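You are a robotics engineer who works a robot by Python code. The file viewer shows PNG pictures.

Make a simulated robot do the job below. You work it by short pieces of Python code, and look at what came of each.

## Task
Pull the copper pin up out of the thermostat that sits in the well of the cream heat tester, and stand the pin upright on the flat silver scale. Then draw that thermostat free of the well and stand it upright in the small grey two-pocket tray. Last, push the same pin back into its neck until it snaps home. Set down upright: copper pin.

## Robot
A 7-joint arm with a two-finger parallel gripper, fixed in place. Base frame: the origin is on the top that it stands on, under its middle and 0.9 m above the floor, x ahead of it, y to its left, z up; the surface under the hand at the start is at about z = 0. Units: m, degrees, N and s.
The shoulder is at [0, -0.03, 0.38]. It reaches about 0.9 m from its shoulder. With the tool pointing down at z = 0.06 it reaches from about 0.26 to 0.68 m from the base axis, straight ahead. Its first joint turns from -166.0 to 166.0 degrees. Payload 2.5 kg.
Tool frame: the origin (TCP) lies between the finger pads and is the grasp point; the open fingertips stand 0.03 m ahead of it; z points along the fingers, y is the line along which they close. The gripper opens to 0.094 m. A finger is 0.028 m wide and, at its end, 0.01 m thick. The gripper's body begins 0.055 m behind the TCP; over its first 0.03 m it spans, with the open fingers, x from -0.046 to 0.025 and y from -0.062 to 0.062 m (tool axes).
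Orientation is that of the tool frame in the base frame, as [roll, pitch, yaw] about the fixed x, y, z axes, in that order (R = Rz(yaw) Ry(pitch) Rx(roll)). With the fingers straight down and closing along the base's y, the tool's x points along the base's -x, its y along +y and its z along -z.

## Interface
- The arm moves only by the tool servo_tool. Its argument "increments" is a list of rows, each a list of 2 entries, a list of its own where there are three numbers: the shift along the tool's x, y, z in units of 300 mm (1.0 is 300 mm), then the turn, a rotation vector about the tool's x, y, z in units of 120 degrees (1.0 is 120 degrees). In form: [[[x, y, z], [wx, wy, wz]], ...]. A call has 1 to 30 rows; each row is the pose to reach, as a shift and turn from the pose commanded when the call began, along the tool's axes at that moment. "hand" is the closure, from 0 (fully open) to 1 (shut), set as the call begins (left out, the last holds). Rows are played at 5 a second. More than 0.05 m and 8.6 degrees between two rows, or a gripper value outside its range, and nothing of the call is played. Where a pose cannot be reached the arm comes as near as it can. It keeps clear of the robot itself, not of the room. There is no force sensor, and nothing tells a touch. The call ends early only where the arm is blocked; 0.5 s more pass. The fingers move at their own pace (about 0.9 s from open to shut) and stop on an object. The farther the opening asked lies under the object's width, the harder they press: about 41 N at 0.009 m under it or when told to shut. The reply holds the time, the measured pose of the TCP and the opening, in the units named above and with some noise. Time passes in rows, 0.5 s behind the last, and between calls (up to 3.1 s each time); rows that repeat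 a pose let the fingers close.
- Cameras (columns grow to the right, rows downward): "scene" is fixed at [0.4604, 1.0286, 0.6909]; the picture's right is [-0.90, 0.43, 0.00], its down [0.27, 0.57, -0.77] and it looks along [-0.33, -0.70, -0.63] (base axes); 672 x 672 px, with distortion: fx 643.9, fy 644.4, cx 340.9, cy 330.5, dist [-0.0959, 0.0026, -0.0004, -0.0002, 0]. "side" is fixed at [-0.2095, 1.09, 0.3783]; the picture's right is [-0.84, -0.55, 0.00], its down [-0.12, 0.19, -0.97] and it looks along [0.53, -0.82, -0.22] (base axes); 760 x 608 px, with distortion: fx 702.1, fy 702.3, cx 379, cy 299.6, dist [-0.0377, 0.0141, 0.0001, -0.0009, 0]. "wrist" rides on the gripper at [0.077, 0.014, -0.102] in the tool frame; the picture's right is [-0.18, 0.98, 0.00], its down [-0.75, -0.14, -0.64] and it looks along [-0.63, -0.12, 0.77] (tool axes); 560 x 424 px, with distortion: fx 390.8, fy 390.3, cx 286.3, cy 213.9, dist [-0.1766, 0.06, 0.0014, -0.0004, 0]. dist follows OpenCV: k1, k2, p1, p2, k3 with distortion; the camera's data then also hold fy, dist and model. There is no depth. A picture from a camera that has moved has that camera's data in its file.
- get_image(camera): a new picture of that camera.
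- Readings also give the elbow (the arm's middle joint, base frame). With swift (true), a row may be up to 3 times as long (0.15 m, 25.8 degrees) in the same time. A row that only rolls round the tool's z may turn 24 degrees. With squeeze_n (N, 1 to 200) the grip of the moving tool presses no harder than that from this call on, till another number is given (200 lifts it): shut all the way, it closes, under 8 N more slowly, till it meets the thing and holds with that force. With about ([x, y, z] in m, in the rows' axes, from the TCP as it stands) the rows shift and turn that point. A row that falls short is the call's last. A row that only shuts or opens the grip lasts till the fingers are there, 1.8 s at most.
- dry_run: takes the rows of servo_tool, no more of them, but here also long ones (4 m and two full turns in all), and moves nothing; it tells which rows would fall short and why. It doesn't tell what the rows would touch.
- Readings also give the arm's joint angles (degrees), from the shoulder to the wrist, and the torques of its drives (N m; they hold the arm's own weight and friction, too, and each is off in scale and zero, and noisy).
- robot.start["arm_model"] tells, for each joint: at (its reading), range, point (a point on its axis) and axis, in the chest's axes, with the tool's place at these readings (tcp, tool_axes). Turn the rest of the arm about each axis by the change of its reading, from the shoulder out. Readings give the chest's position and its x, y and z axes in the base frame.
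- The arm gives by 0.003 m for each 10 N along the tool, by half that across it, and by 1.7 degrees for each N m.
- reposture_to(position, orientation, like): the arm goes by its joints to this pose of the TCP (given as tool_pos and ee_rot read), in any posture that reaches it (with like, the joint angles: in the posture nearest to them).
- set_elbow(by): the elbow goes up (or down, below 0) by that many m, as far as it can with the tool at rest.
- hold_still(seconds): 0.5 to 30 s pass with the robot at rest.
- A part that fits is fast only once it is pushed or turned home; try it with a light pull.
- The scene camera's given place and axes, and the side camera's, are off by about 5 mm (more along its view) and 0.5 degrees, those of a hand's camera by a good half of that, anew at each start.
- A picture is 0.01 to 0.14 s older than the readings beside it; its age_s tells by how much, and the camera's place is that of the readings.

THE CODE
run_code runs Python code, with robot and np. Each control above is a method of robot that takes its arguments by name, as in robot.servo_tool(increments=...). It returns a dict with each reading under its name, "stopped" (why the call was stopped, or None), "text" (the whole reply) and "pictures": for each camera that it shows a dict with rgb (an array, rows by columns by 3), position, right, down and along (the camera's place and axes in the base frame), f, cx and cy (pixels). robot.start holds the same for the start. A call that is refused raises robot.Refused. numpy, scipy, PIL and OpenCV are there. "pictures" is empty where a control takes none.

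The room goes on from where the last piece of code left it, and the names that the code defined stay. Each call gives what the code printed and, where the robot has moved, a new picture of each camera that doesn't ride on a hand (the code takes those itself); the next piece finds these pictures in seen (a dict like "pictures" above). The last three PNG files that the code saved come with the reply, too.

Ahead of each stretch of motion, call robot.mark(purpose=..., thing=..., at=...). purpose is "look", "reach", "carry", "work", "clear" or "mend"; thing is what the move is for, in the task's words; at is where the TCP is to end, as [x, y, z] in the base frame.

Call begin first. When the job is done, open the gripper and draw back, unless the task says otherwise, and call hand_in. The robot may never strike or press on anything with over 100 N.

Request:
begin()

```text
The code runs in /workdir/runs/start0.
time_s: 0.0
tool_pos: [-0.0078, 0.5028, 0.4298]
ee_rot: [-180.0, -0.1, -180.0]
opening: 0.094
joint angles: [-73.0, 31.4, 28.6, 75.9, -14.9, 76.4, 101.5]
joint torques: [1.14, -17.54, 3.19, -5.07, 0.01, 0.21, -0.14]
elbow: [0.0464, 0.1845, 0.6743]
chest position: [0.0002, -0.0007, 0.3803]
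chest axes: [[1.0, 0.0004, 0.0], [-0.0004, 1.0, 0.0], [0.0, 0.0, 1.0]]
at 0 s; pictures: scene, side
```

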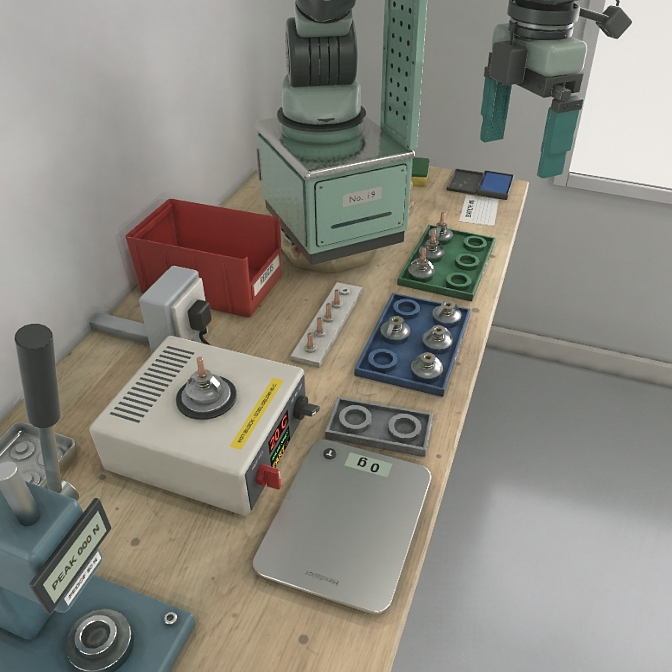

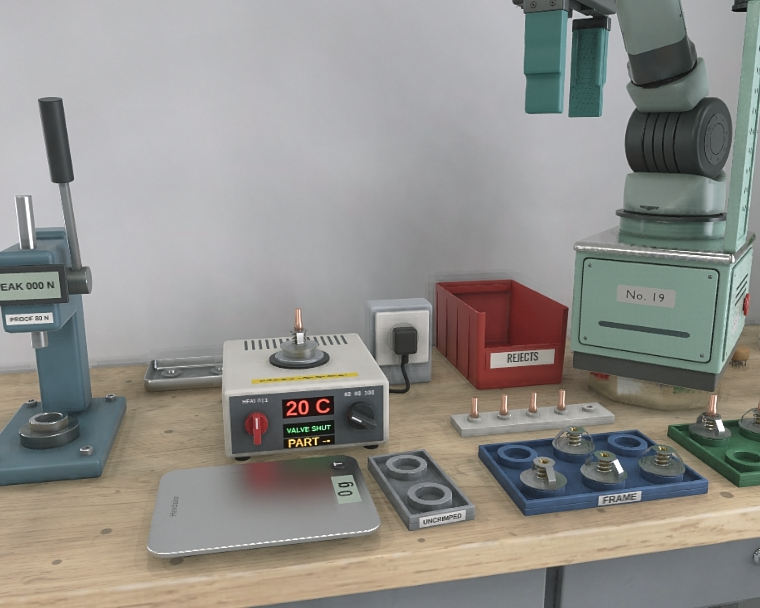

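```python
import numpy as np, cv2
from PIL import Image
s=robot.start
print({k:v for k,v in s.items() if k not in('pictures',)})
for c,p in s['pictures'].items():
    print(c,{k:v for k,v in p.items() if k!='rgb'})
w=robot.get_image(camera='wrist')
print(w['text'])
pw=w['pictures']['wrist']
print({k:v for k,v in pw.items() if k!='rgb'})
Image.fromarray(pw['rgb']).resize((1120,848),Image.LANCZOS).save('w0.png')
def crop(p,x0,y0,x1,y1,k,name):
    im=Image.fromarray(p['rgb'][y0:y1,x0:x1]).resize(((x1-x0)*k,(y1-y0)*k),Image.BICUBIC); im.save(name)
crop(s['pictures']['scene'],160,340,260,440,9,'a.png')
crop(s['pictures']['side'],250,295,350,385,9,'b.png')
```

```text
{'stopped': None, 'text': 'time_s: 0.0\ntool_pos: [-0.0078, 0.5028, 0.4298]\nee_rot: [-180.0, -0.1, -180.0]\nopening: 0.094\njoint angles: [-73.0, 31.4, 28.6, 75.9, -14.9, 76.4, 101.5]\njoint torques: [1.14, -17.54, 3.19, -5.07, 0.01, 0.21, -0.14]\nelbow: [0.0464, 0.1845, 0.6743]\nchest position: [0.0002, -0.0007, 0.3803]\nchest axes: [[1.0, 0.0004, 0.0], [-0.0004, 1.0, 0.0], [0.0, 0.0, 1.0]]', 'time_s': 0.0, 'tool_pos': [-0.0078, 0.5028, 0.4298], 'ee_rot': [-180.0, -0.1, -180.0], 'opening': 0.094, 'joint angles': [-73.0, 31.4, 28.6, 75.9, -14.9, 76.4, 101.5], 'joint torques': [1.14, -17.54, 3.19, -5.07, 0.01, 0.21, -0.14], 'elbow': [0.0464, 0.1845, 0.6743], 'chest position': [0.0002, -0.0007, 0.3803], 'chest axes': [[1.0, 0.0004, 0.0], [-0.0004, 1.0, 0.0], [0.0, 0.0, 1.0]], 'arm_model': {'at': [-72.99, 31.4, 28.63, 75.9, -14.88, 76.37, 101.54], 'range': [[-164.0, 164.0], [-84.0, 118.0], [-147.0, 147.0], [2.0, 147.0], [-164.0, 164.0], [-115.0, 115.0], [-172.0, 172.0]], 'point': [[0.0, -0.03, -0.11], [0.0, -0.03, 0.0], [0.0167, 0.0247, 0.0937], [0.0468, 0.1841, 0.2951], [0.0343, 0.2932, 0.3057], [-0.0087, 0.5031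, 0.2538], [-0.0087, 0.5031, 0.1838]], 'axis': [[0.0, 0.0, -1.0], [-0.9563, 0.2925, 0.0], [0.1524, 0.4982, 0.8536], [-0.959, -0.1344, 0.2496], [-0.1947, 0.9522, -0.2355], [-0.9797, -0.2004, 0.0], [0.0, 0.0002, -1.0]], 'slides': [False, False, False, False, False, False, False], 'tcp': [-0.0087, 0.5032, 0.0488], 'tool_axes': [[-1.0, -0.0004, 0.0], [-0.0004, 1.0, 0.0002], [0.0, 0.0002, -1.0]]}}
scene {'position': array([0.4604, 1.0286, 0.6909]), 'right': array([-0.904 ,  0.4275,  0.    ]), 'down': array([ 0.2704,  0.5719, -0.7745]), 'along': array([-0.3311, -0.7002, -0.6326]), 'f': 643.9, 'cx': 340.9, 'cy': 330.5, 'fy': 644.4, 'dist': array([-0.0959,  0.0026, -0.0004, -0.0002,  0.    ]), 'model': 'radial', 'age_s': 0.123}
wrist {'position': array([-0.0854,  0.5157,  0.5299]), 'right': array([1.835e-01, 9.831e-01, 3.000e-04]), 'down': array([ 0.7537, -0.141 ,  0.6419]), 'along': array([ 0.631 , -0.1176, -0.7668]), 'f': 390.8, 'cx': 286.3, 'cy': 213.9, 'fy': 390.3, 'dist': array([-0.1766,  0.06  ,  0.0014, -0.0004,  0.    ]), 'model': 'radial', 'age_s': 0.128}
side {'position': array([-0.2095,  1.09  ,  0.3783]), 'right': array([-0.837 , -0.5472,  0.    ]), 'down': array([-0.1223,  0.1871, -0.9747]), 'along': array([ 0.5334, -0.8158, -0.2235]), 'f': 702.1, 'cx': 379.0, 'cy': 299.6, 'fy': 702.3, 'dist': array([-0.0377,  0.0141,  0.0001, -0.0009,  0.    ]), 'model': 'radial', 'age_s': 0.119}
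taken
{'position': array([-0.0854,  0.5157,  0.5299]), 'right': array([1.835e-01, 9.831e-01, 3.000e-04]), 'down': array([ 0.7537, -0.141 ,  0.6419]), 'along': array([ 0.631 , -0.1176, -0.7668]), 'f': 390.8, 'cx': 286.3, 'cy': 213.9, 'fy': 390.3, 'dist': array([-0.1766,  0.06  ,  0.0014, -0.0004,  0.    ]), 'model': 'radial', 'age_s': 0.128}
at 0 s; pictures: w0.png, a.png, b.png
```

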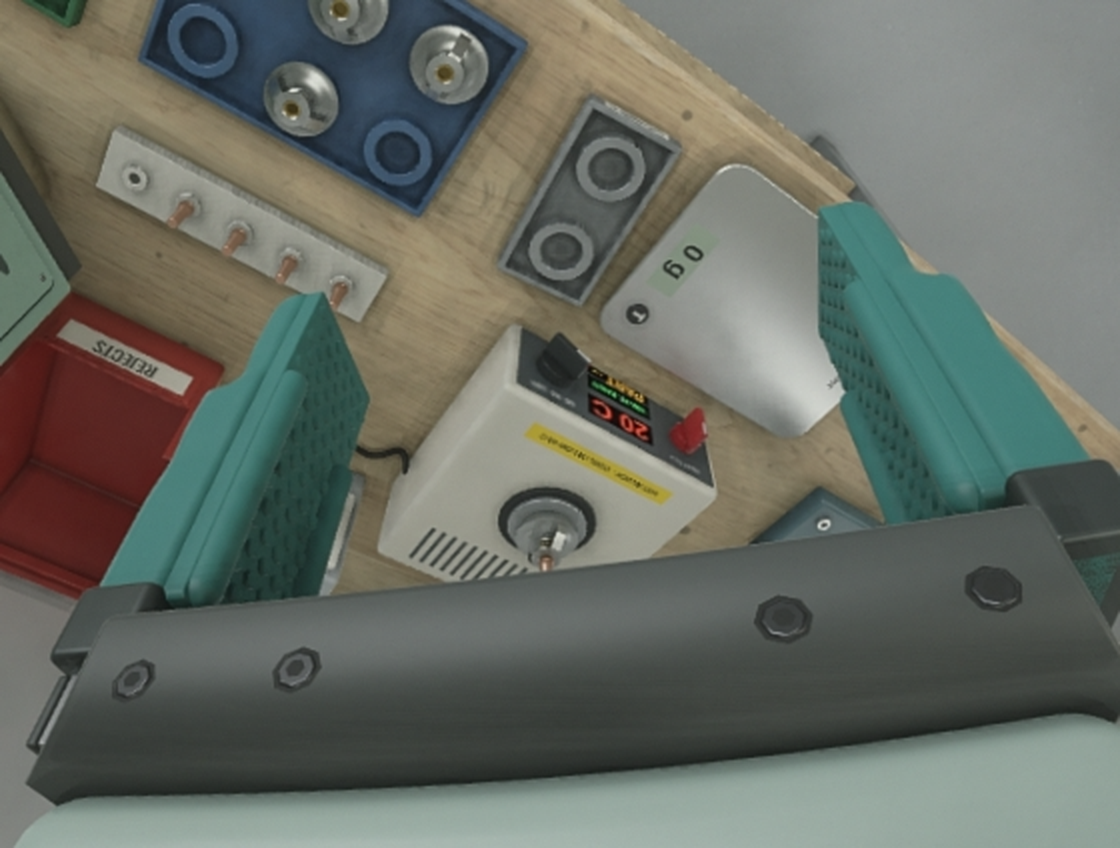

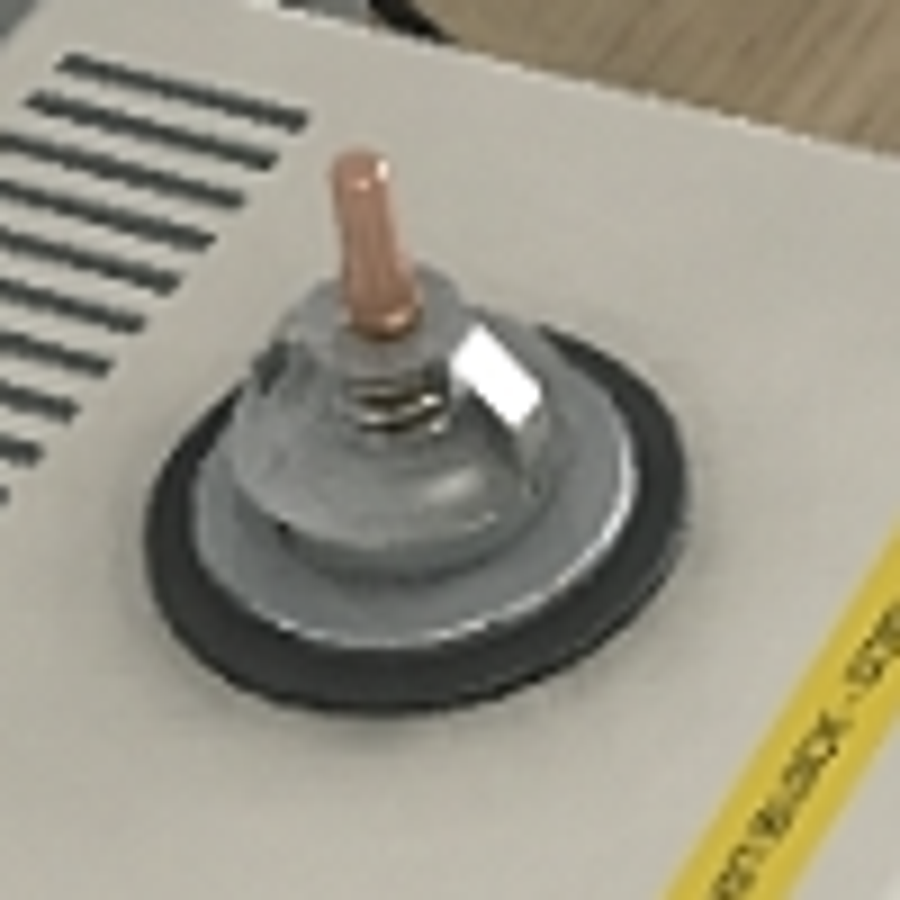

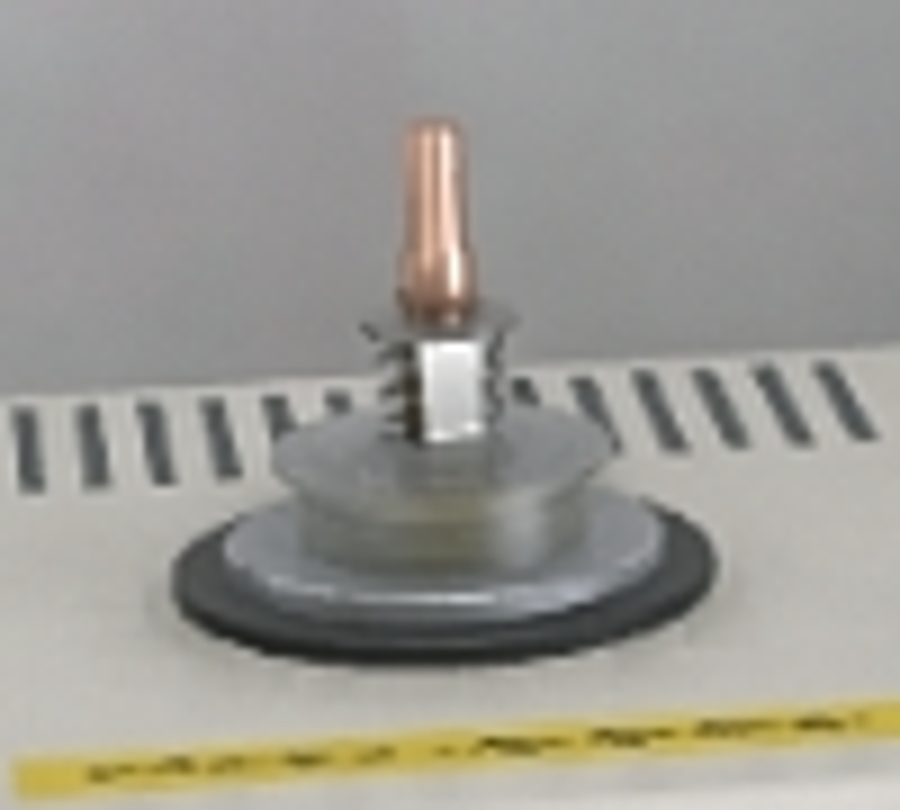

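```python
from scipy.spatial.transform import Rotation as Rot
from scipy.optimize import least_squares
def Kof(p): return np.array([[p['f'],0,p['cx']],[0,p.get('fy',p['f']),p['cy']],[0,0,1.]])
def Rof(p):
    M=np.array([p['right'],p['down'],p['along']]); U,_,V=np.linalg.svd(M); return U@V
def ray(p,uv):
    n=cv2.undistortPointsIter(np.array([[uv]],float),Kof(p),np.array(p['dist'],float),None,None,(3,100,1e-10))[0,0]
    d=Rof(p).T@np.array([n[0],n[1],1]); return np.array(p['position']),d/np.linalg.norm(d)
def proj(p,X):
    X=np.atleast_2d(X).astype(float); c=(X-np.array(p['position']))@Rof(p).T
    return cv2.projectPoints(c,np.zeros(3),np.zeros(3),Kof(p),np.array(p['dist'],float))[0][:,0].squeeze()
def onz(p,uv,z):
    o,d=ray(p,uv); return o+d*(z-o[2])/d[2]
def tri(*obs):
    A=np.zeros((3,3));b=np.zeros(3)
    for p,uv in obs:
        o,d=ray(p,uv);M=np.eye(3)-np.outer(d,d);A+=M;b+=M@o
    X=np.linalg.solve(A,b)
    return X,[np.round(proj(p,X)-np.array(uv),1) for p,uv in obs]
np.set_printoptions(precision=4,suppress=True)
SC0=s['pictures']['scene'];SD0=s['pictures']['side'];W0=pw
def c2(x,y,x0,y0,k): return (x0+(x+.5)/k-.5,y0+(y+.5)/k-.5)
print('pin top',tri((SC0,c2(360,165,160,340,9)),(SD0,c2(433,125,250,295,9))))
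print('ring',tri((SC0,c2(417,515,160,340,9)),(SD0,c2(445,570,250,295,9))))
print('ring3',tri((SC0,c2(417,515,160,340,9)),(SD0,c2(445,570,250,295,9)),(W0,c2(547,522,0,0,2))))
crop(SD0,440,380,700,520,5,'a.png')
crop(SC0,280,270,480,470,5,'b.png')
crop(SD0,350,435,490,540,8,'c.png')
```

```text
pin top (array([0.3629, 0.4111, 0.1615]), [array([ 0.4, -2.9]), array([-1.9,  2.2])])
ring (array([0.364 , 0.4106, 0.0939]), [array([ 0.4, -3.3]), array([-2.2,  2.4])])
ring3 (array([0.3645, 0.4105, 0.0946]), [array([-0.1, -3.5]), array([-2.5,  1.9]), array([ 0.1, -0.8])])
at 0 s; pictures: a.png, b.png, c.png
```

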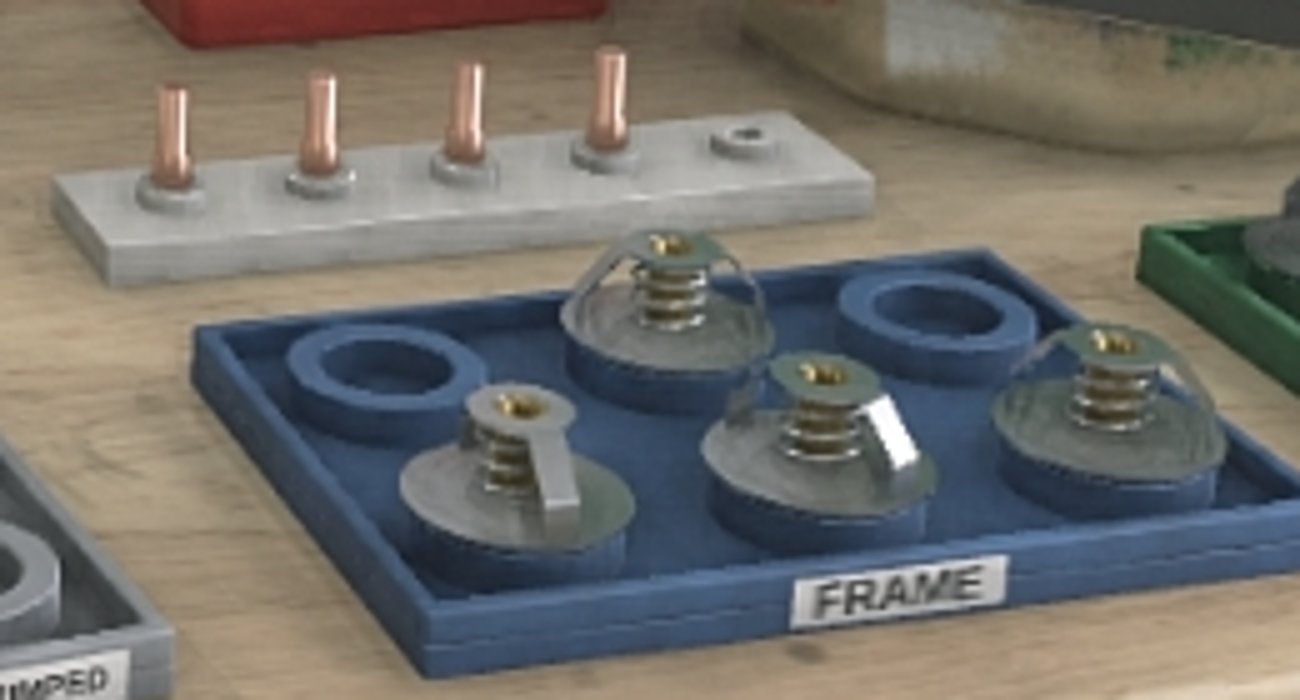

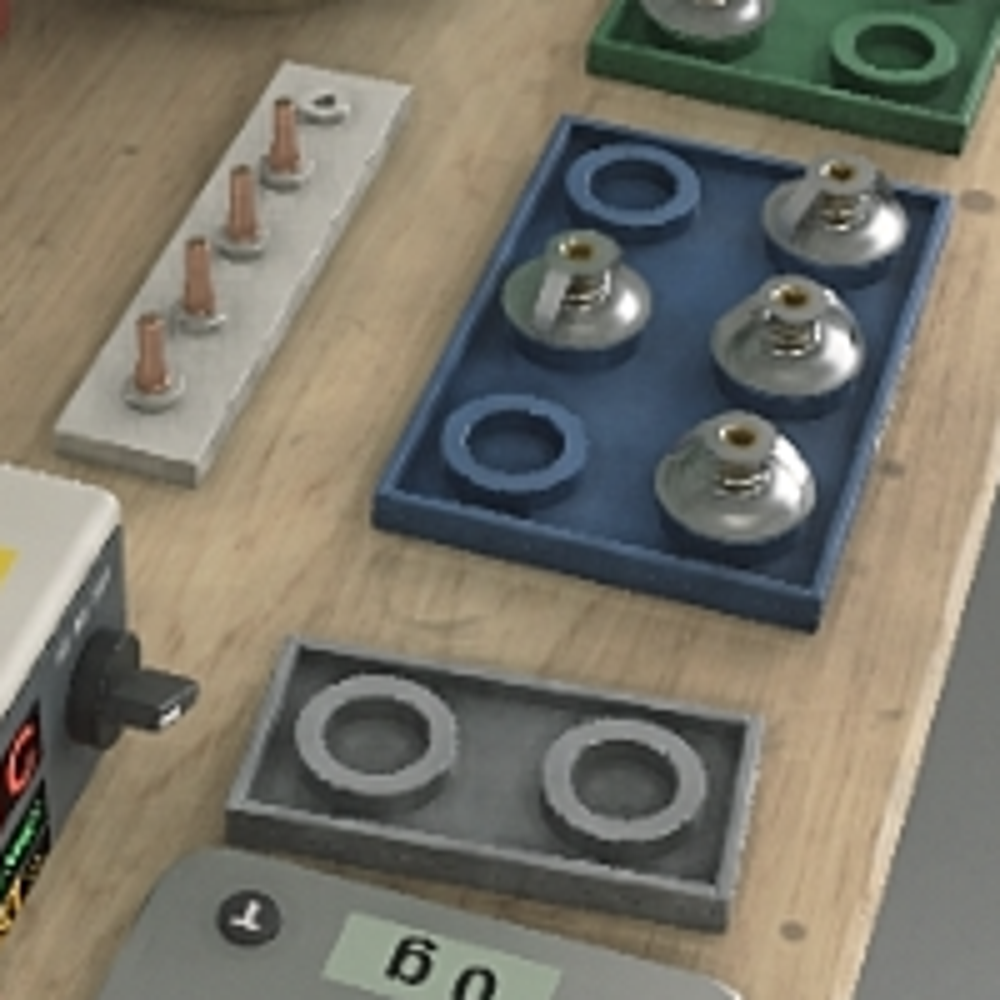

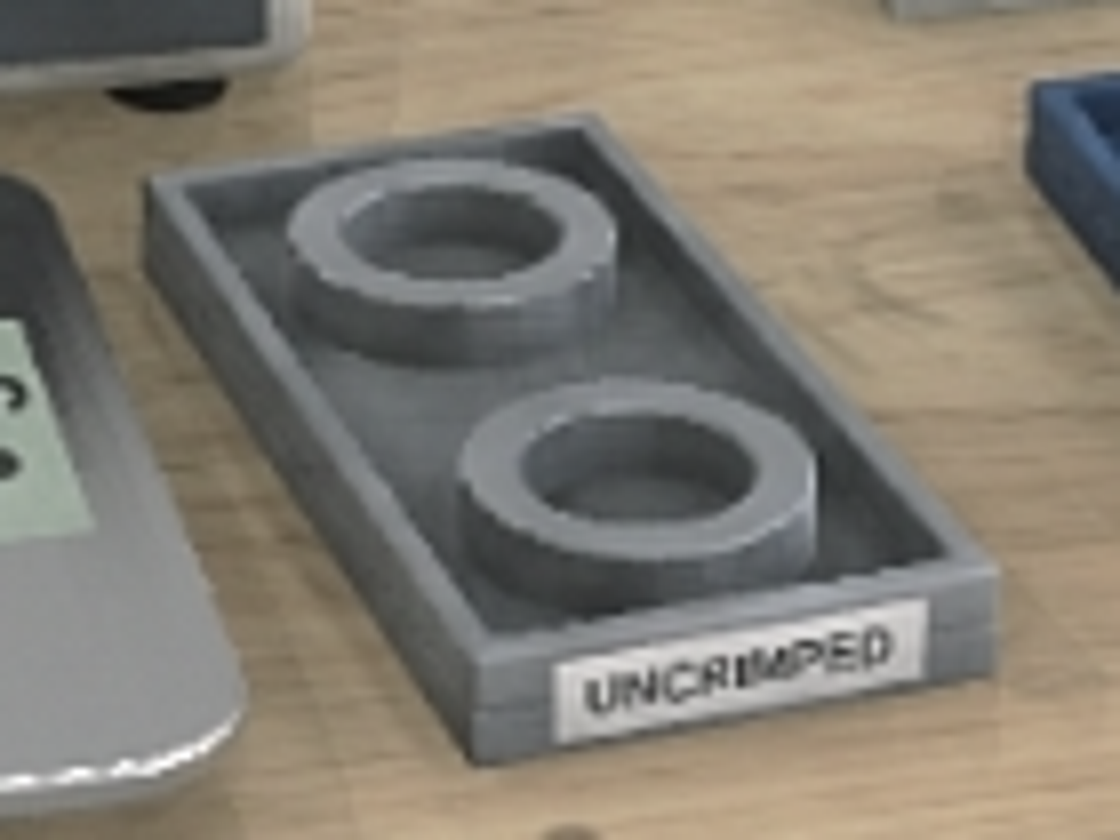

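```python
A=lambda x,y:(SD0,c2(x,y,440,380,5)); B=lambda x,y:(SC0,c2(x,y,280,270,5)); C=lambda x,y:(SD0,c2(x,y,350,435,8)); Wf=lambda x,y:(W0,c2(x,y,0,0,2))
pts={
'pocketA':[B(377,736),C(452,232),Wf(560,252)],
'pocketB':[B(624,779),C(638,467),Wf(610,169)],
'blue1':[B(514,443),A(385,366),Wf(398,152)],
'blue2':[B(633,183),A(937,307),Wf(203,40)],
'neck1':[B(738,436),A(520,405),Wf(445,73)],
'neck2':[B(579,251),A(670,245),Wf(292,109)],
'neck3':[B(793,298),A(825,375),Wf(340,9)],
'hole':[B(324,101),A(745,136),Wf(133,178)],
'tc1':[B(228,808),C(148,180),Wf(584,304)],
'tc2':[B(728,895),C(476,657),Wf(681,148)],
'tc3':[B(764,716),C(998,568),Wf(592,96)],
'tc4':[B(292,637),C(592,114),Wf(499,266)],
'tare':[B(248,917),(SD0,(338,465)),Wf(637,314)],
'ptop1':[B(150,318),A(172,88)],
}
for k,v in pts.items(): print(k,*tri(*v))
for uv in [(316,442),(433,463),(388,614),(252,574)]: print(onz(SC0,uv,0.02))
crop(SD0,130,440,400,580,5,'a.png')
crop(W0,200,200,350,310,8,'b.png')
crop(SD0,670,380,760,470,10,'c.png')
```

```text
pocketA [0.1698 0.4592 0.0153] [array([-0.6, -3.3]), array([-2.7,  2.4]), array([ 0.4, -1.2])]
pocketB [0.1139 0.5047 0.0154] [array([-0.5, -3.1]), array([-2.9,  2.6]), array([ 0.3, -1. ])]
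blue1 [0.0742 0.3656 0.0156] [array([-0. , -2.8]), array([-2.6,  2.6]), array([ 0.1, -0.8])]
blue2 [-0.0276  0.2642  0.0166] [array([ 0.2, -2.6]), array([-2.6,  2.6]), array([ 0. , -0.9])]
neck1 [0.0239 0.4158 0.0394] [array([ 0.2, -2.7]), array([-3. ,  2.8]), array([-0.1, -0.8])]
neck2 [0.0239 0.3147 0.0396] [array([-0. , -2.6]), array([-2.5,  2.4]), array([ 0.2, -1.1])]
neck3 [-0.0271  0.3651  0.0391] [array([-0.1, -2.7]), array([-2.9,  2.7]), array([ 0.2, -1.3])]
hole [0.0479 0.1704 0.0142] [array([-0.2, -2.6]), array([-2.1,  2. ]), array([ 0.4, -1.2])]
tc1 [0.2181 0.4666 0.0139] [array([ 0.6, -2.8]), array([-3.4,  2.2]), array([-0.7, -0.4])]
tc2 [0.1086 0.554  0.0138] [array([-0.2, -2.7]), array([-2.6,  2.6]), array([ 0.1, -0.5])]
tc3 [0.0637 0.5005 0.0138] [array([ 0.2, -2.8]), array([-2.6,  3. ]), array([-0. , -0.1])]
tc4 [0.1738 0.412  0.014 ] [array([-0.1, -3. ]), array([-2.7,  2.3]), array([ 0.1, -0.8])]
tare [0.2315 0.5064 0.017 ] [array([-0.3, -3. ]), array([-3. ,  1.9]), array([ 0., -1.])]
ptop1 [0.1658 0.2904 0.0422] [array([ 0.4, -2.3]), array([-1.8,  2.2])]
[0.2425 0.4885 0.02  ]
[0.1175 0.5884 0.02  ]
[0.2707 0.7471 0.02  ]
[0.388  0.6388 0.02  ]
at 0 s; pictures: a.png, b.png, c.png
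```

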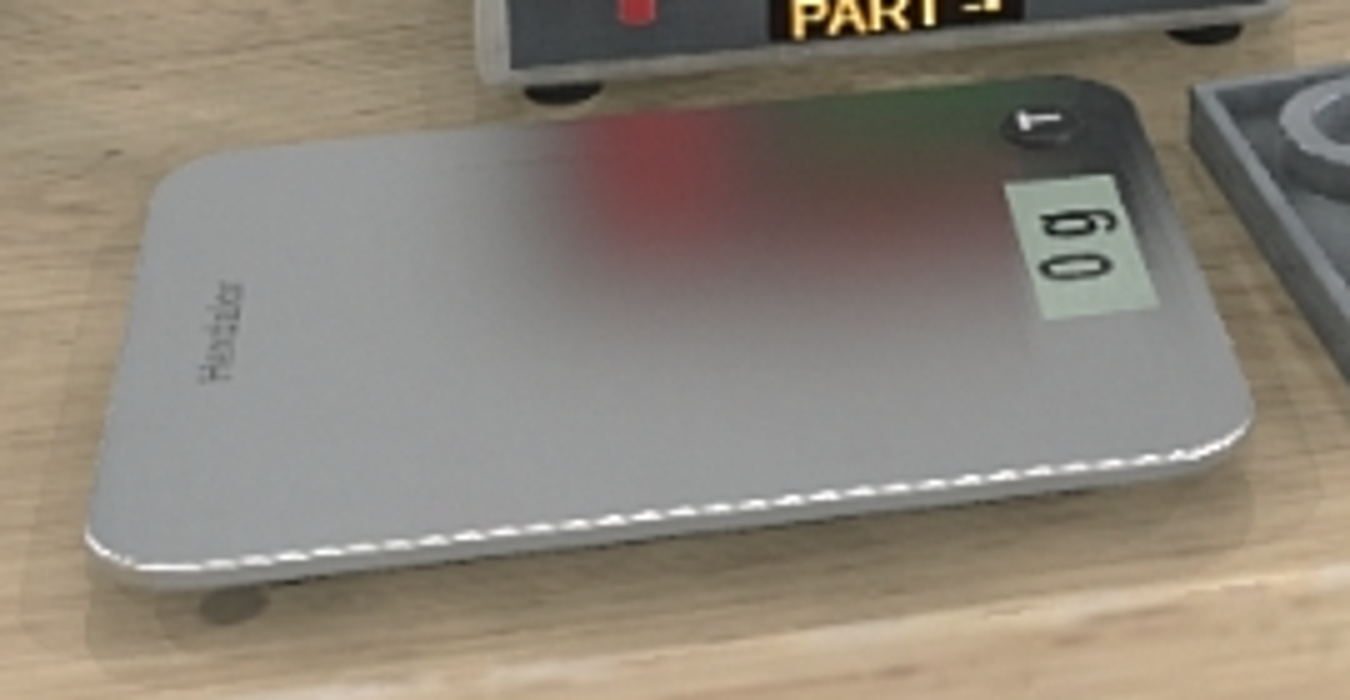

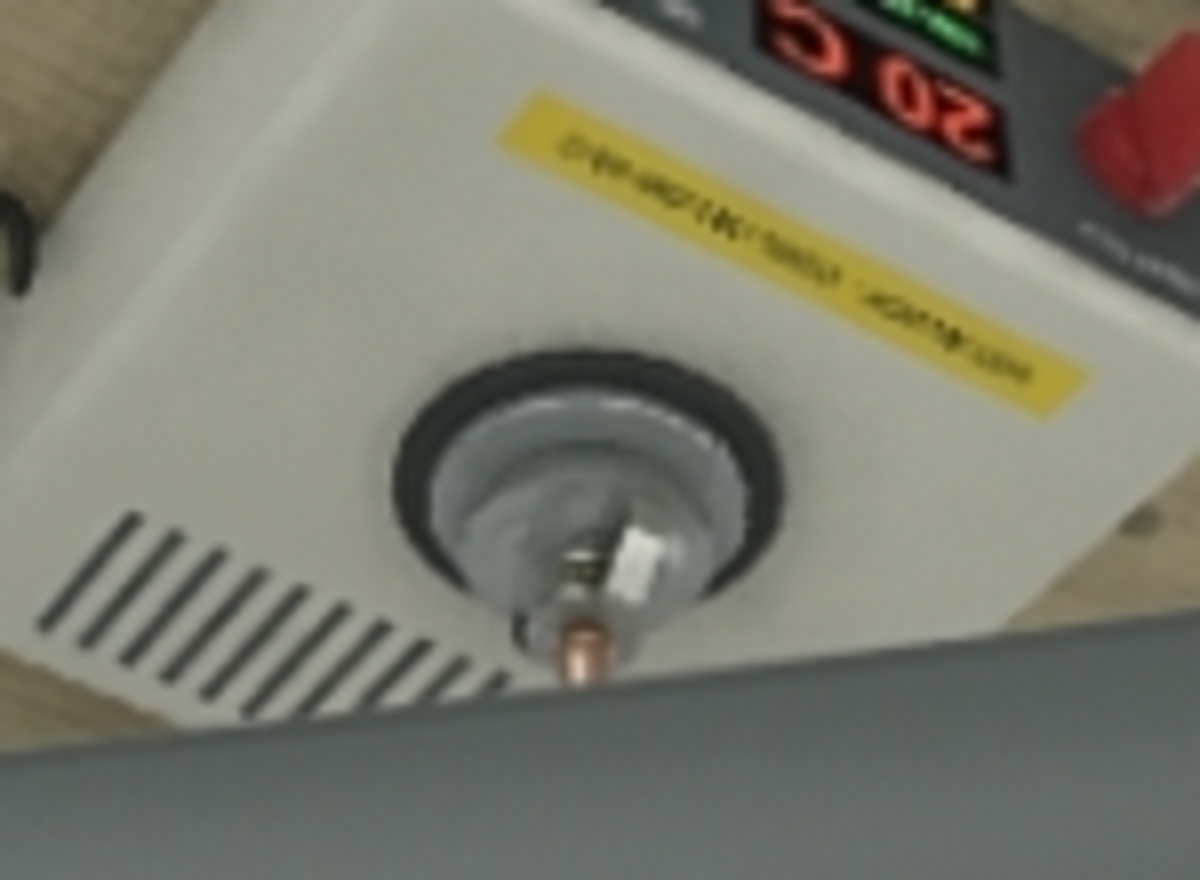

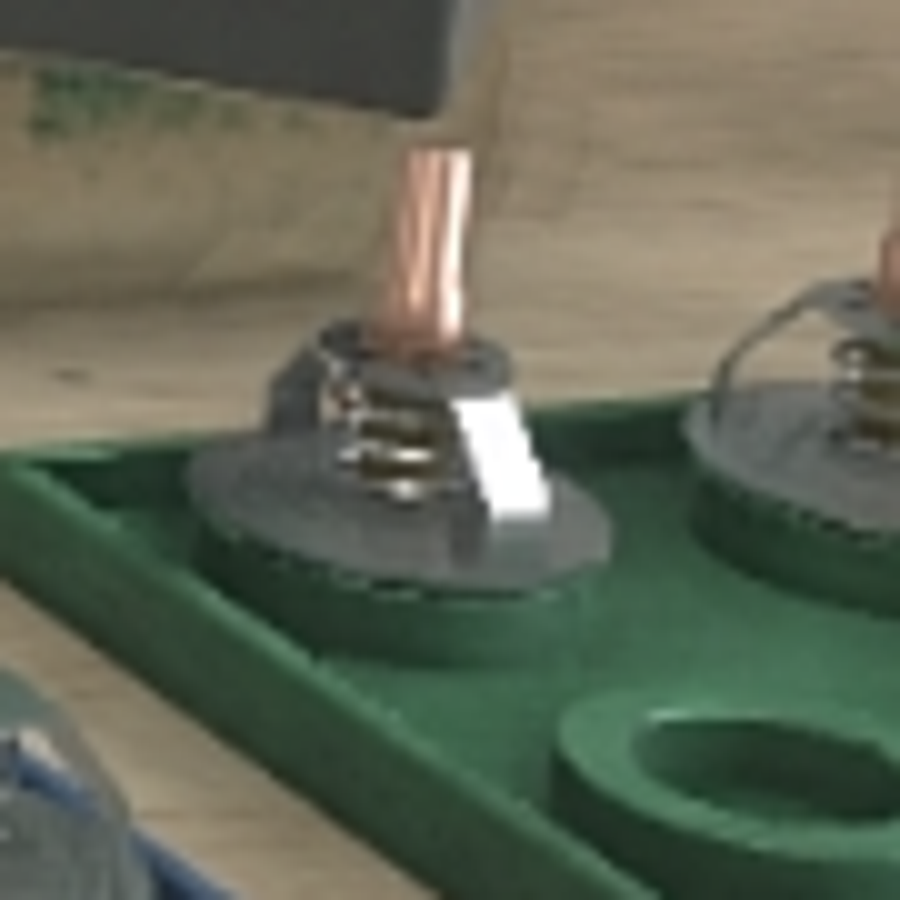

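```python
a=lambda x,y:(SC0,c2(x,y,160,340,9)); b=lambda x,y:(SD0,c2(x,y,250,295,9)); wz=lambda x,y:(W0,c2(x,y,200,200,8))
for k,v in {'strut_top':[a(466,350),b(449,341),wz(626,594)],'strut_knee':[a(530,408),b(454,438),wz(645,533)],'disc':[a(382,322),b(441,316)],'flange':[a(392,450),b(443,449)]}.items(): print(k,*tri(*v))
d=np.linalg.norm(np.array([0.364,0.411,0.12])-SD0['position']); zc=(np.array([0.364,0.411,0.12])-SD0['position'])@SD0['along']
mm=zc/702.1/9*1000; print('mm per zoomed px',mm,'pin',58*mm,'collar',74*mm,'disc',158*mm,'flange',345*mm,'well',290*mm)
print(w.keys())
def Rrpy(e): return Rot.from_euler('xyz',e,degrees=True)
CMD={'p':np.array([-0.0082,0.5026,0.4294]),'R':Rrpy([180,0,180])}
def Rdown(yaw): return Rot.from_euler('z',yaw,degrees=True)*Rrpy([180,0,180])
def mj(t): return t**3*(10-15*t+6*t*t)
def ease(t): return 0.5-0.5*np.cos(np.pi*t)
def rows_for(poses):
    Ri=CMD['R'].inv()
    return [[list(map(float,Ri.apply(p-CMD['p'])/0.3)),list(map(float,(Ri*R).as_rotvec(degrees=True)/120))] for p,R in poses]
def path(ctrl,R1=None,n=10,prof=ease,rspan=(0,1)):
    # Bezier from the commanded place over the control points, eased by arc length
    P=np.array([CMD['p']]+[np.array(c,float) for c in ctrl]); R0=CMD['R']; R1=R0 if R1 is None else R1
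    from scipy.special import comb
    u=np.linspace(0,1,600); m=len(P)-1
    Bz=sum(comb(m,i)*((u**i)*(1-u)**(m-i))[:,None]*P[i] for i in range(m+1))
    L=np.r_[0,np.cumsum(np.linalg.norm(np.diff(Bz,axis=0),axis=1))]; rv=(R0.inv()*R1).as_rotvec()
    out=[]
    for k in range(1,n+1):
        f=prof(k/n); p=np.array([np.interp(f*L[-1],L,Bz[:,j]) for j in range(3)]) if L[-1]>0 else P[0]
        g=np.clip((f-rspan[0])/(rspan[1]-rspan[0]),0,1)
        out.append((p,R0*Rot.from_rotvec(rv*g)))
    return out
LOG=[]
def play(poses,**kw):
    r=robot.servo_tool(increments=rows_for(poses),**kw)
    CMD['p'],CMD['R']=poses[-1]
    LOG.append((CMD['p'].copy(),CMD['R'],r))
    print('cmd',CMD['p'],'| got',r['tool_pos'],r['ee_rot'],'open',r['opening'],'stopped',r['stopped'],'t',r['time_s'])
    print('  q',r['joint angles'],'tau',r['joint torques'])
    return r
def wrist(name=None,k=2):
    p=robot.get_image(camera='wrist')['pictures']['wrist']
    if name: Image.fromarray(p['rgb']).resize((560*k,424*k),Image.BICUBIC).save(name)
    return p
ps=path([[0.20,0.46,0.42],[0.364,0.411,0.33],[0.364,0.411,0.235]],Rdown(-45),n=17)
print(max(np.linalg.norm(ps[i+1][0]-ps[i][0]) for i in range(len(ps)-1)))
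print(robot.dry_run(increments=rows_for(ps))['text'])
for tgt in ([0.364,0.411,0.15],[0.25,0.60,0.07],[0.17,0.459,0.05]):
    print(robot.dry_run(increments=rows_for(ps+[(np.array(tgt),Rdown(-45))]))['text'])
```

```text
strut_top [0.3546 0.4205 0.1328] [array([ 0.1, -3.9]), array([-2.8,  2.2]), array([ 0. , -0.8])]
strut_knee [0.3489 0.4255 0.122 ] [array([-0.4, -3. ]), array([-2.1,  1.2]), array([ 0.2, -1.3])]
disc [0.3636 0.4104 0.1323] [array([ 0.4, -3.4]), array([-2.2,  2.5])]
flange [0.3652 0.4109 0.1108] [array([ 0.6, -4.8]), array([-3.2,  3.6])]
mm per zoomed px 0.14520931649495958 pin 8.422140356707656 collar 10.745489420627008 disc 22.943072006203614 flange 50.09721419076106 well 42.110701783538275
dict_keys(['stopped', 'text', 'taken', 'pictures'])
0.04247290166397639
every row is in reach
every row is in reach
every row is in reach
every row is in reach
at 0 s; pictures: scene, side
```

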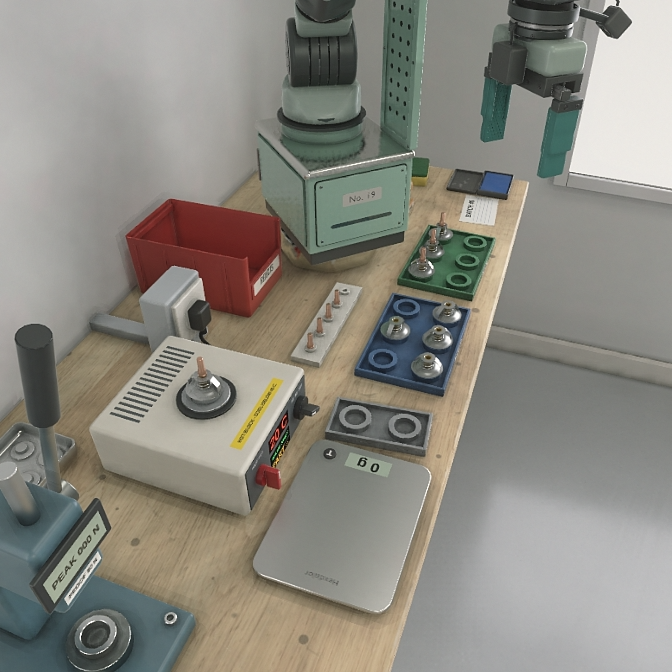

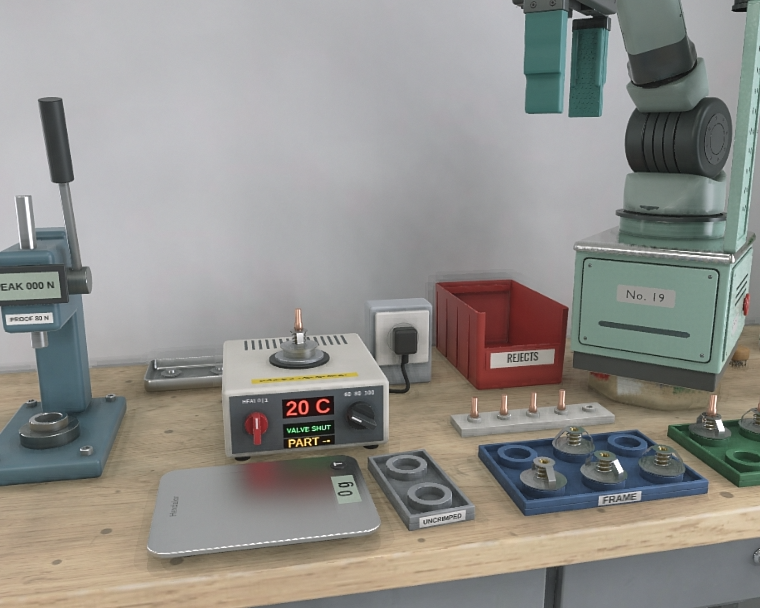

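```python
robot.mark(purpose='reach',thing='copper pin',at=[0.364,0.411,0.235])
ps=path([[0.20,0.46,0.42],[0.364,0.411,0.33],[0.364,0.411,0.225]],Rdown(-45),n=17)
r=play(ps,hand=0.6)
W1=wrist('w.png'); print({k:v for k,v in W1.items() if k!='rgb'})
print(r['pictures'].keys())
```

```text
cmd [0.364 0.411 0.225] | got [0.3633, 0.4126, 0.2254] [-179.8, -0.2, 135.2] open 0.0379 stopped None t 3.9
  q [-43.7, 48.0, 11.3, 80.3, -10.3, 52.8, 102.4] tau [0.97, -21.68, 2.13, -3.92, -0.04, 0.15, -0.14]
{'position': array([0.3198, 0.4768, 0.3262]), 'right': array([ 0.8229,  0.5682, -0.0024]), 'down': array([ 0.4379, -0.6315,  0.64  ]), 'along': array([ 0.3621, -0.5277, -0.7684]), 'f': 390.8, 'cx': 286.3, 'cy': 213.9, 'fy': 390.3, 'dist': array([-0.1766,  0.06  ,  0.0014, -0.0004,  0.    ]), 'model': 'radial', 'age_s': 0.113}
dict_keys([])
at 4 s; pictures: scene, side, w.png
```

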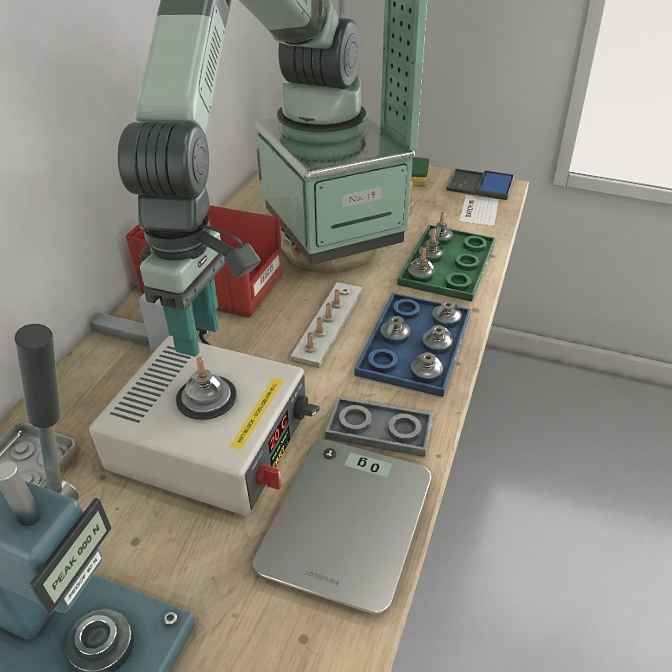

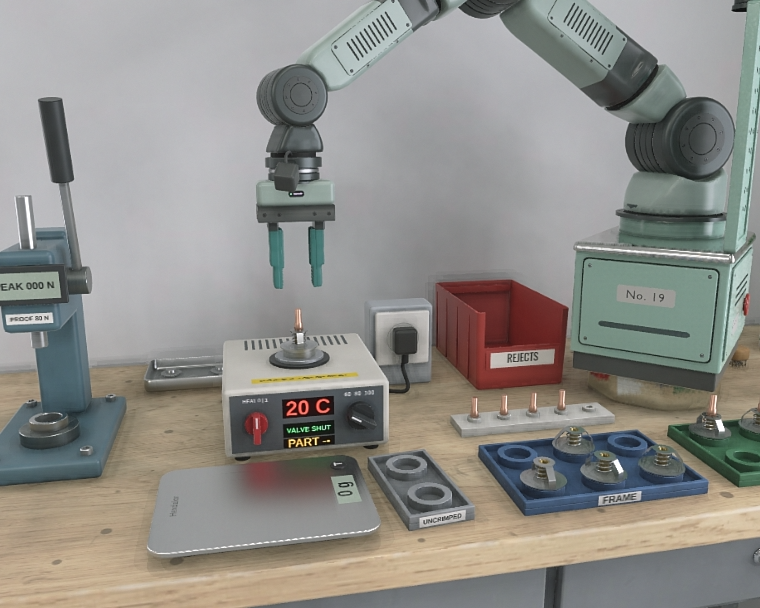

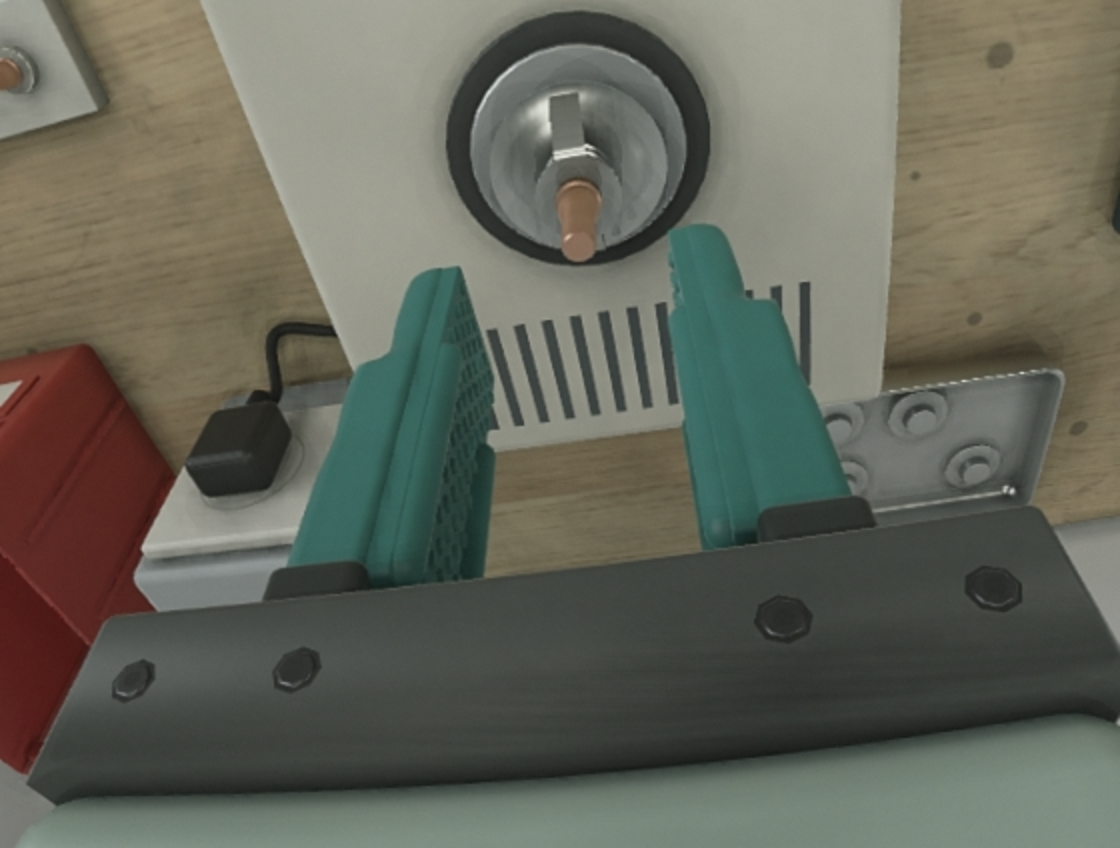

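```python
SC1=seen['scene'];SD1=seen['side']
def avg(cam,n=4):
    ps=[robot.get_image(camera=cam)['pictures'][cam] for _ in range(n)]
    p=dict(ps[-1]); p['rgb']=np.mean([q['rgb'].astype(float) for q in ps],0).round().astype(np.uint8)
    p['poss']=np.array([q['position'] for q in ps]); p['diff']=np.abs(ps[0]['rgb'].astype(float)-ps[-1]['rgb']).mean()
    return p
W1b=avg('wrist'); print(W1b['poss'],W1b['diff'])
crop(W1b,190,0,390,200,6,'a.png')
crop(SD1,255,240,345,370,9,'b.png')
crop(SC1,160,300,250,425,9,'c.png')
def fing(p,R,op,z=0.03):
    return np.array([p+R.apply([sx*0.014,sy*op/2,z]) for sx in(1,-1) for sy in(1,-1)])
pm=np.array(r['tool_pos']);Rm=Rrpy(r['ee_rot'])
F=fing(pm,Rm,0.0379)
print((proj(W1,F)-[190,0]+.5)*6-.5);print((proj(SD1,F)-[255,240]+.5)*9-.5);print((proj(SC1,F)-[160,300]+.5)*9-.5)
```

```text
[[0.3198 0.4768 0.3262]
 [0.3198 0.4768 0.3262]
 [0.3198 0.4768 0.3262]
 [0.3198 0.4768 0.3262]] 11.898079514824797
[[ 838.7545  665.6123]
 [ 230.3718  769.801 ]
 [ 888.4711 1043.3527]
 [ 340.1558 1127.2214]]
[[230.0614 436.2807]
 [500.8192 423.6825]
 [215.7006 397.4452]
 [478.6651 385.5271]]
[[352.0508 426.2861]
 [488.4094 254.6031]
 [167.7625 380.7755]
 [308.7509 212.4345]]
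at 4 s; pictures: a.png, b.png, c.png
```

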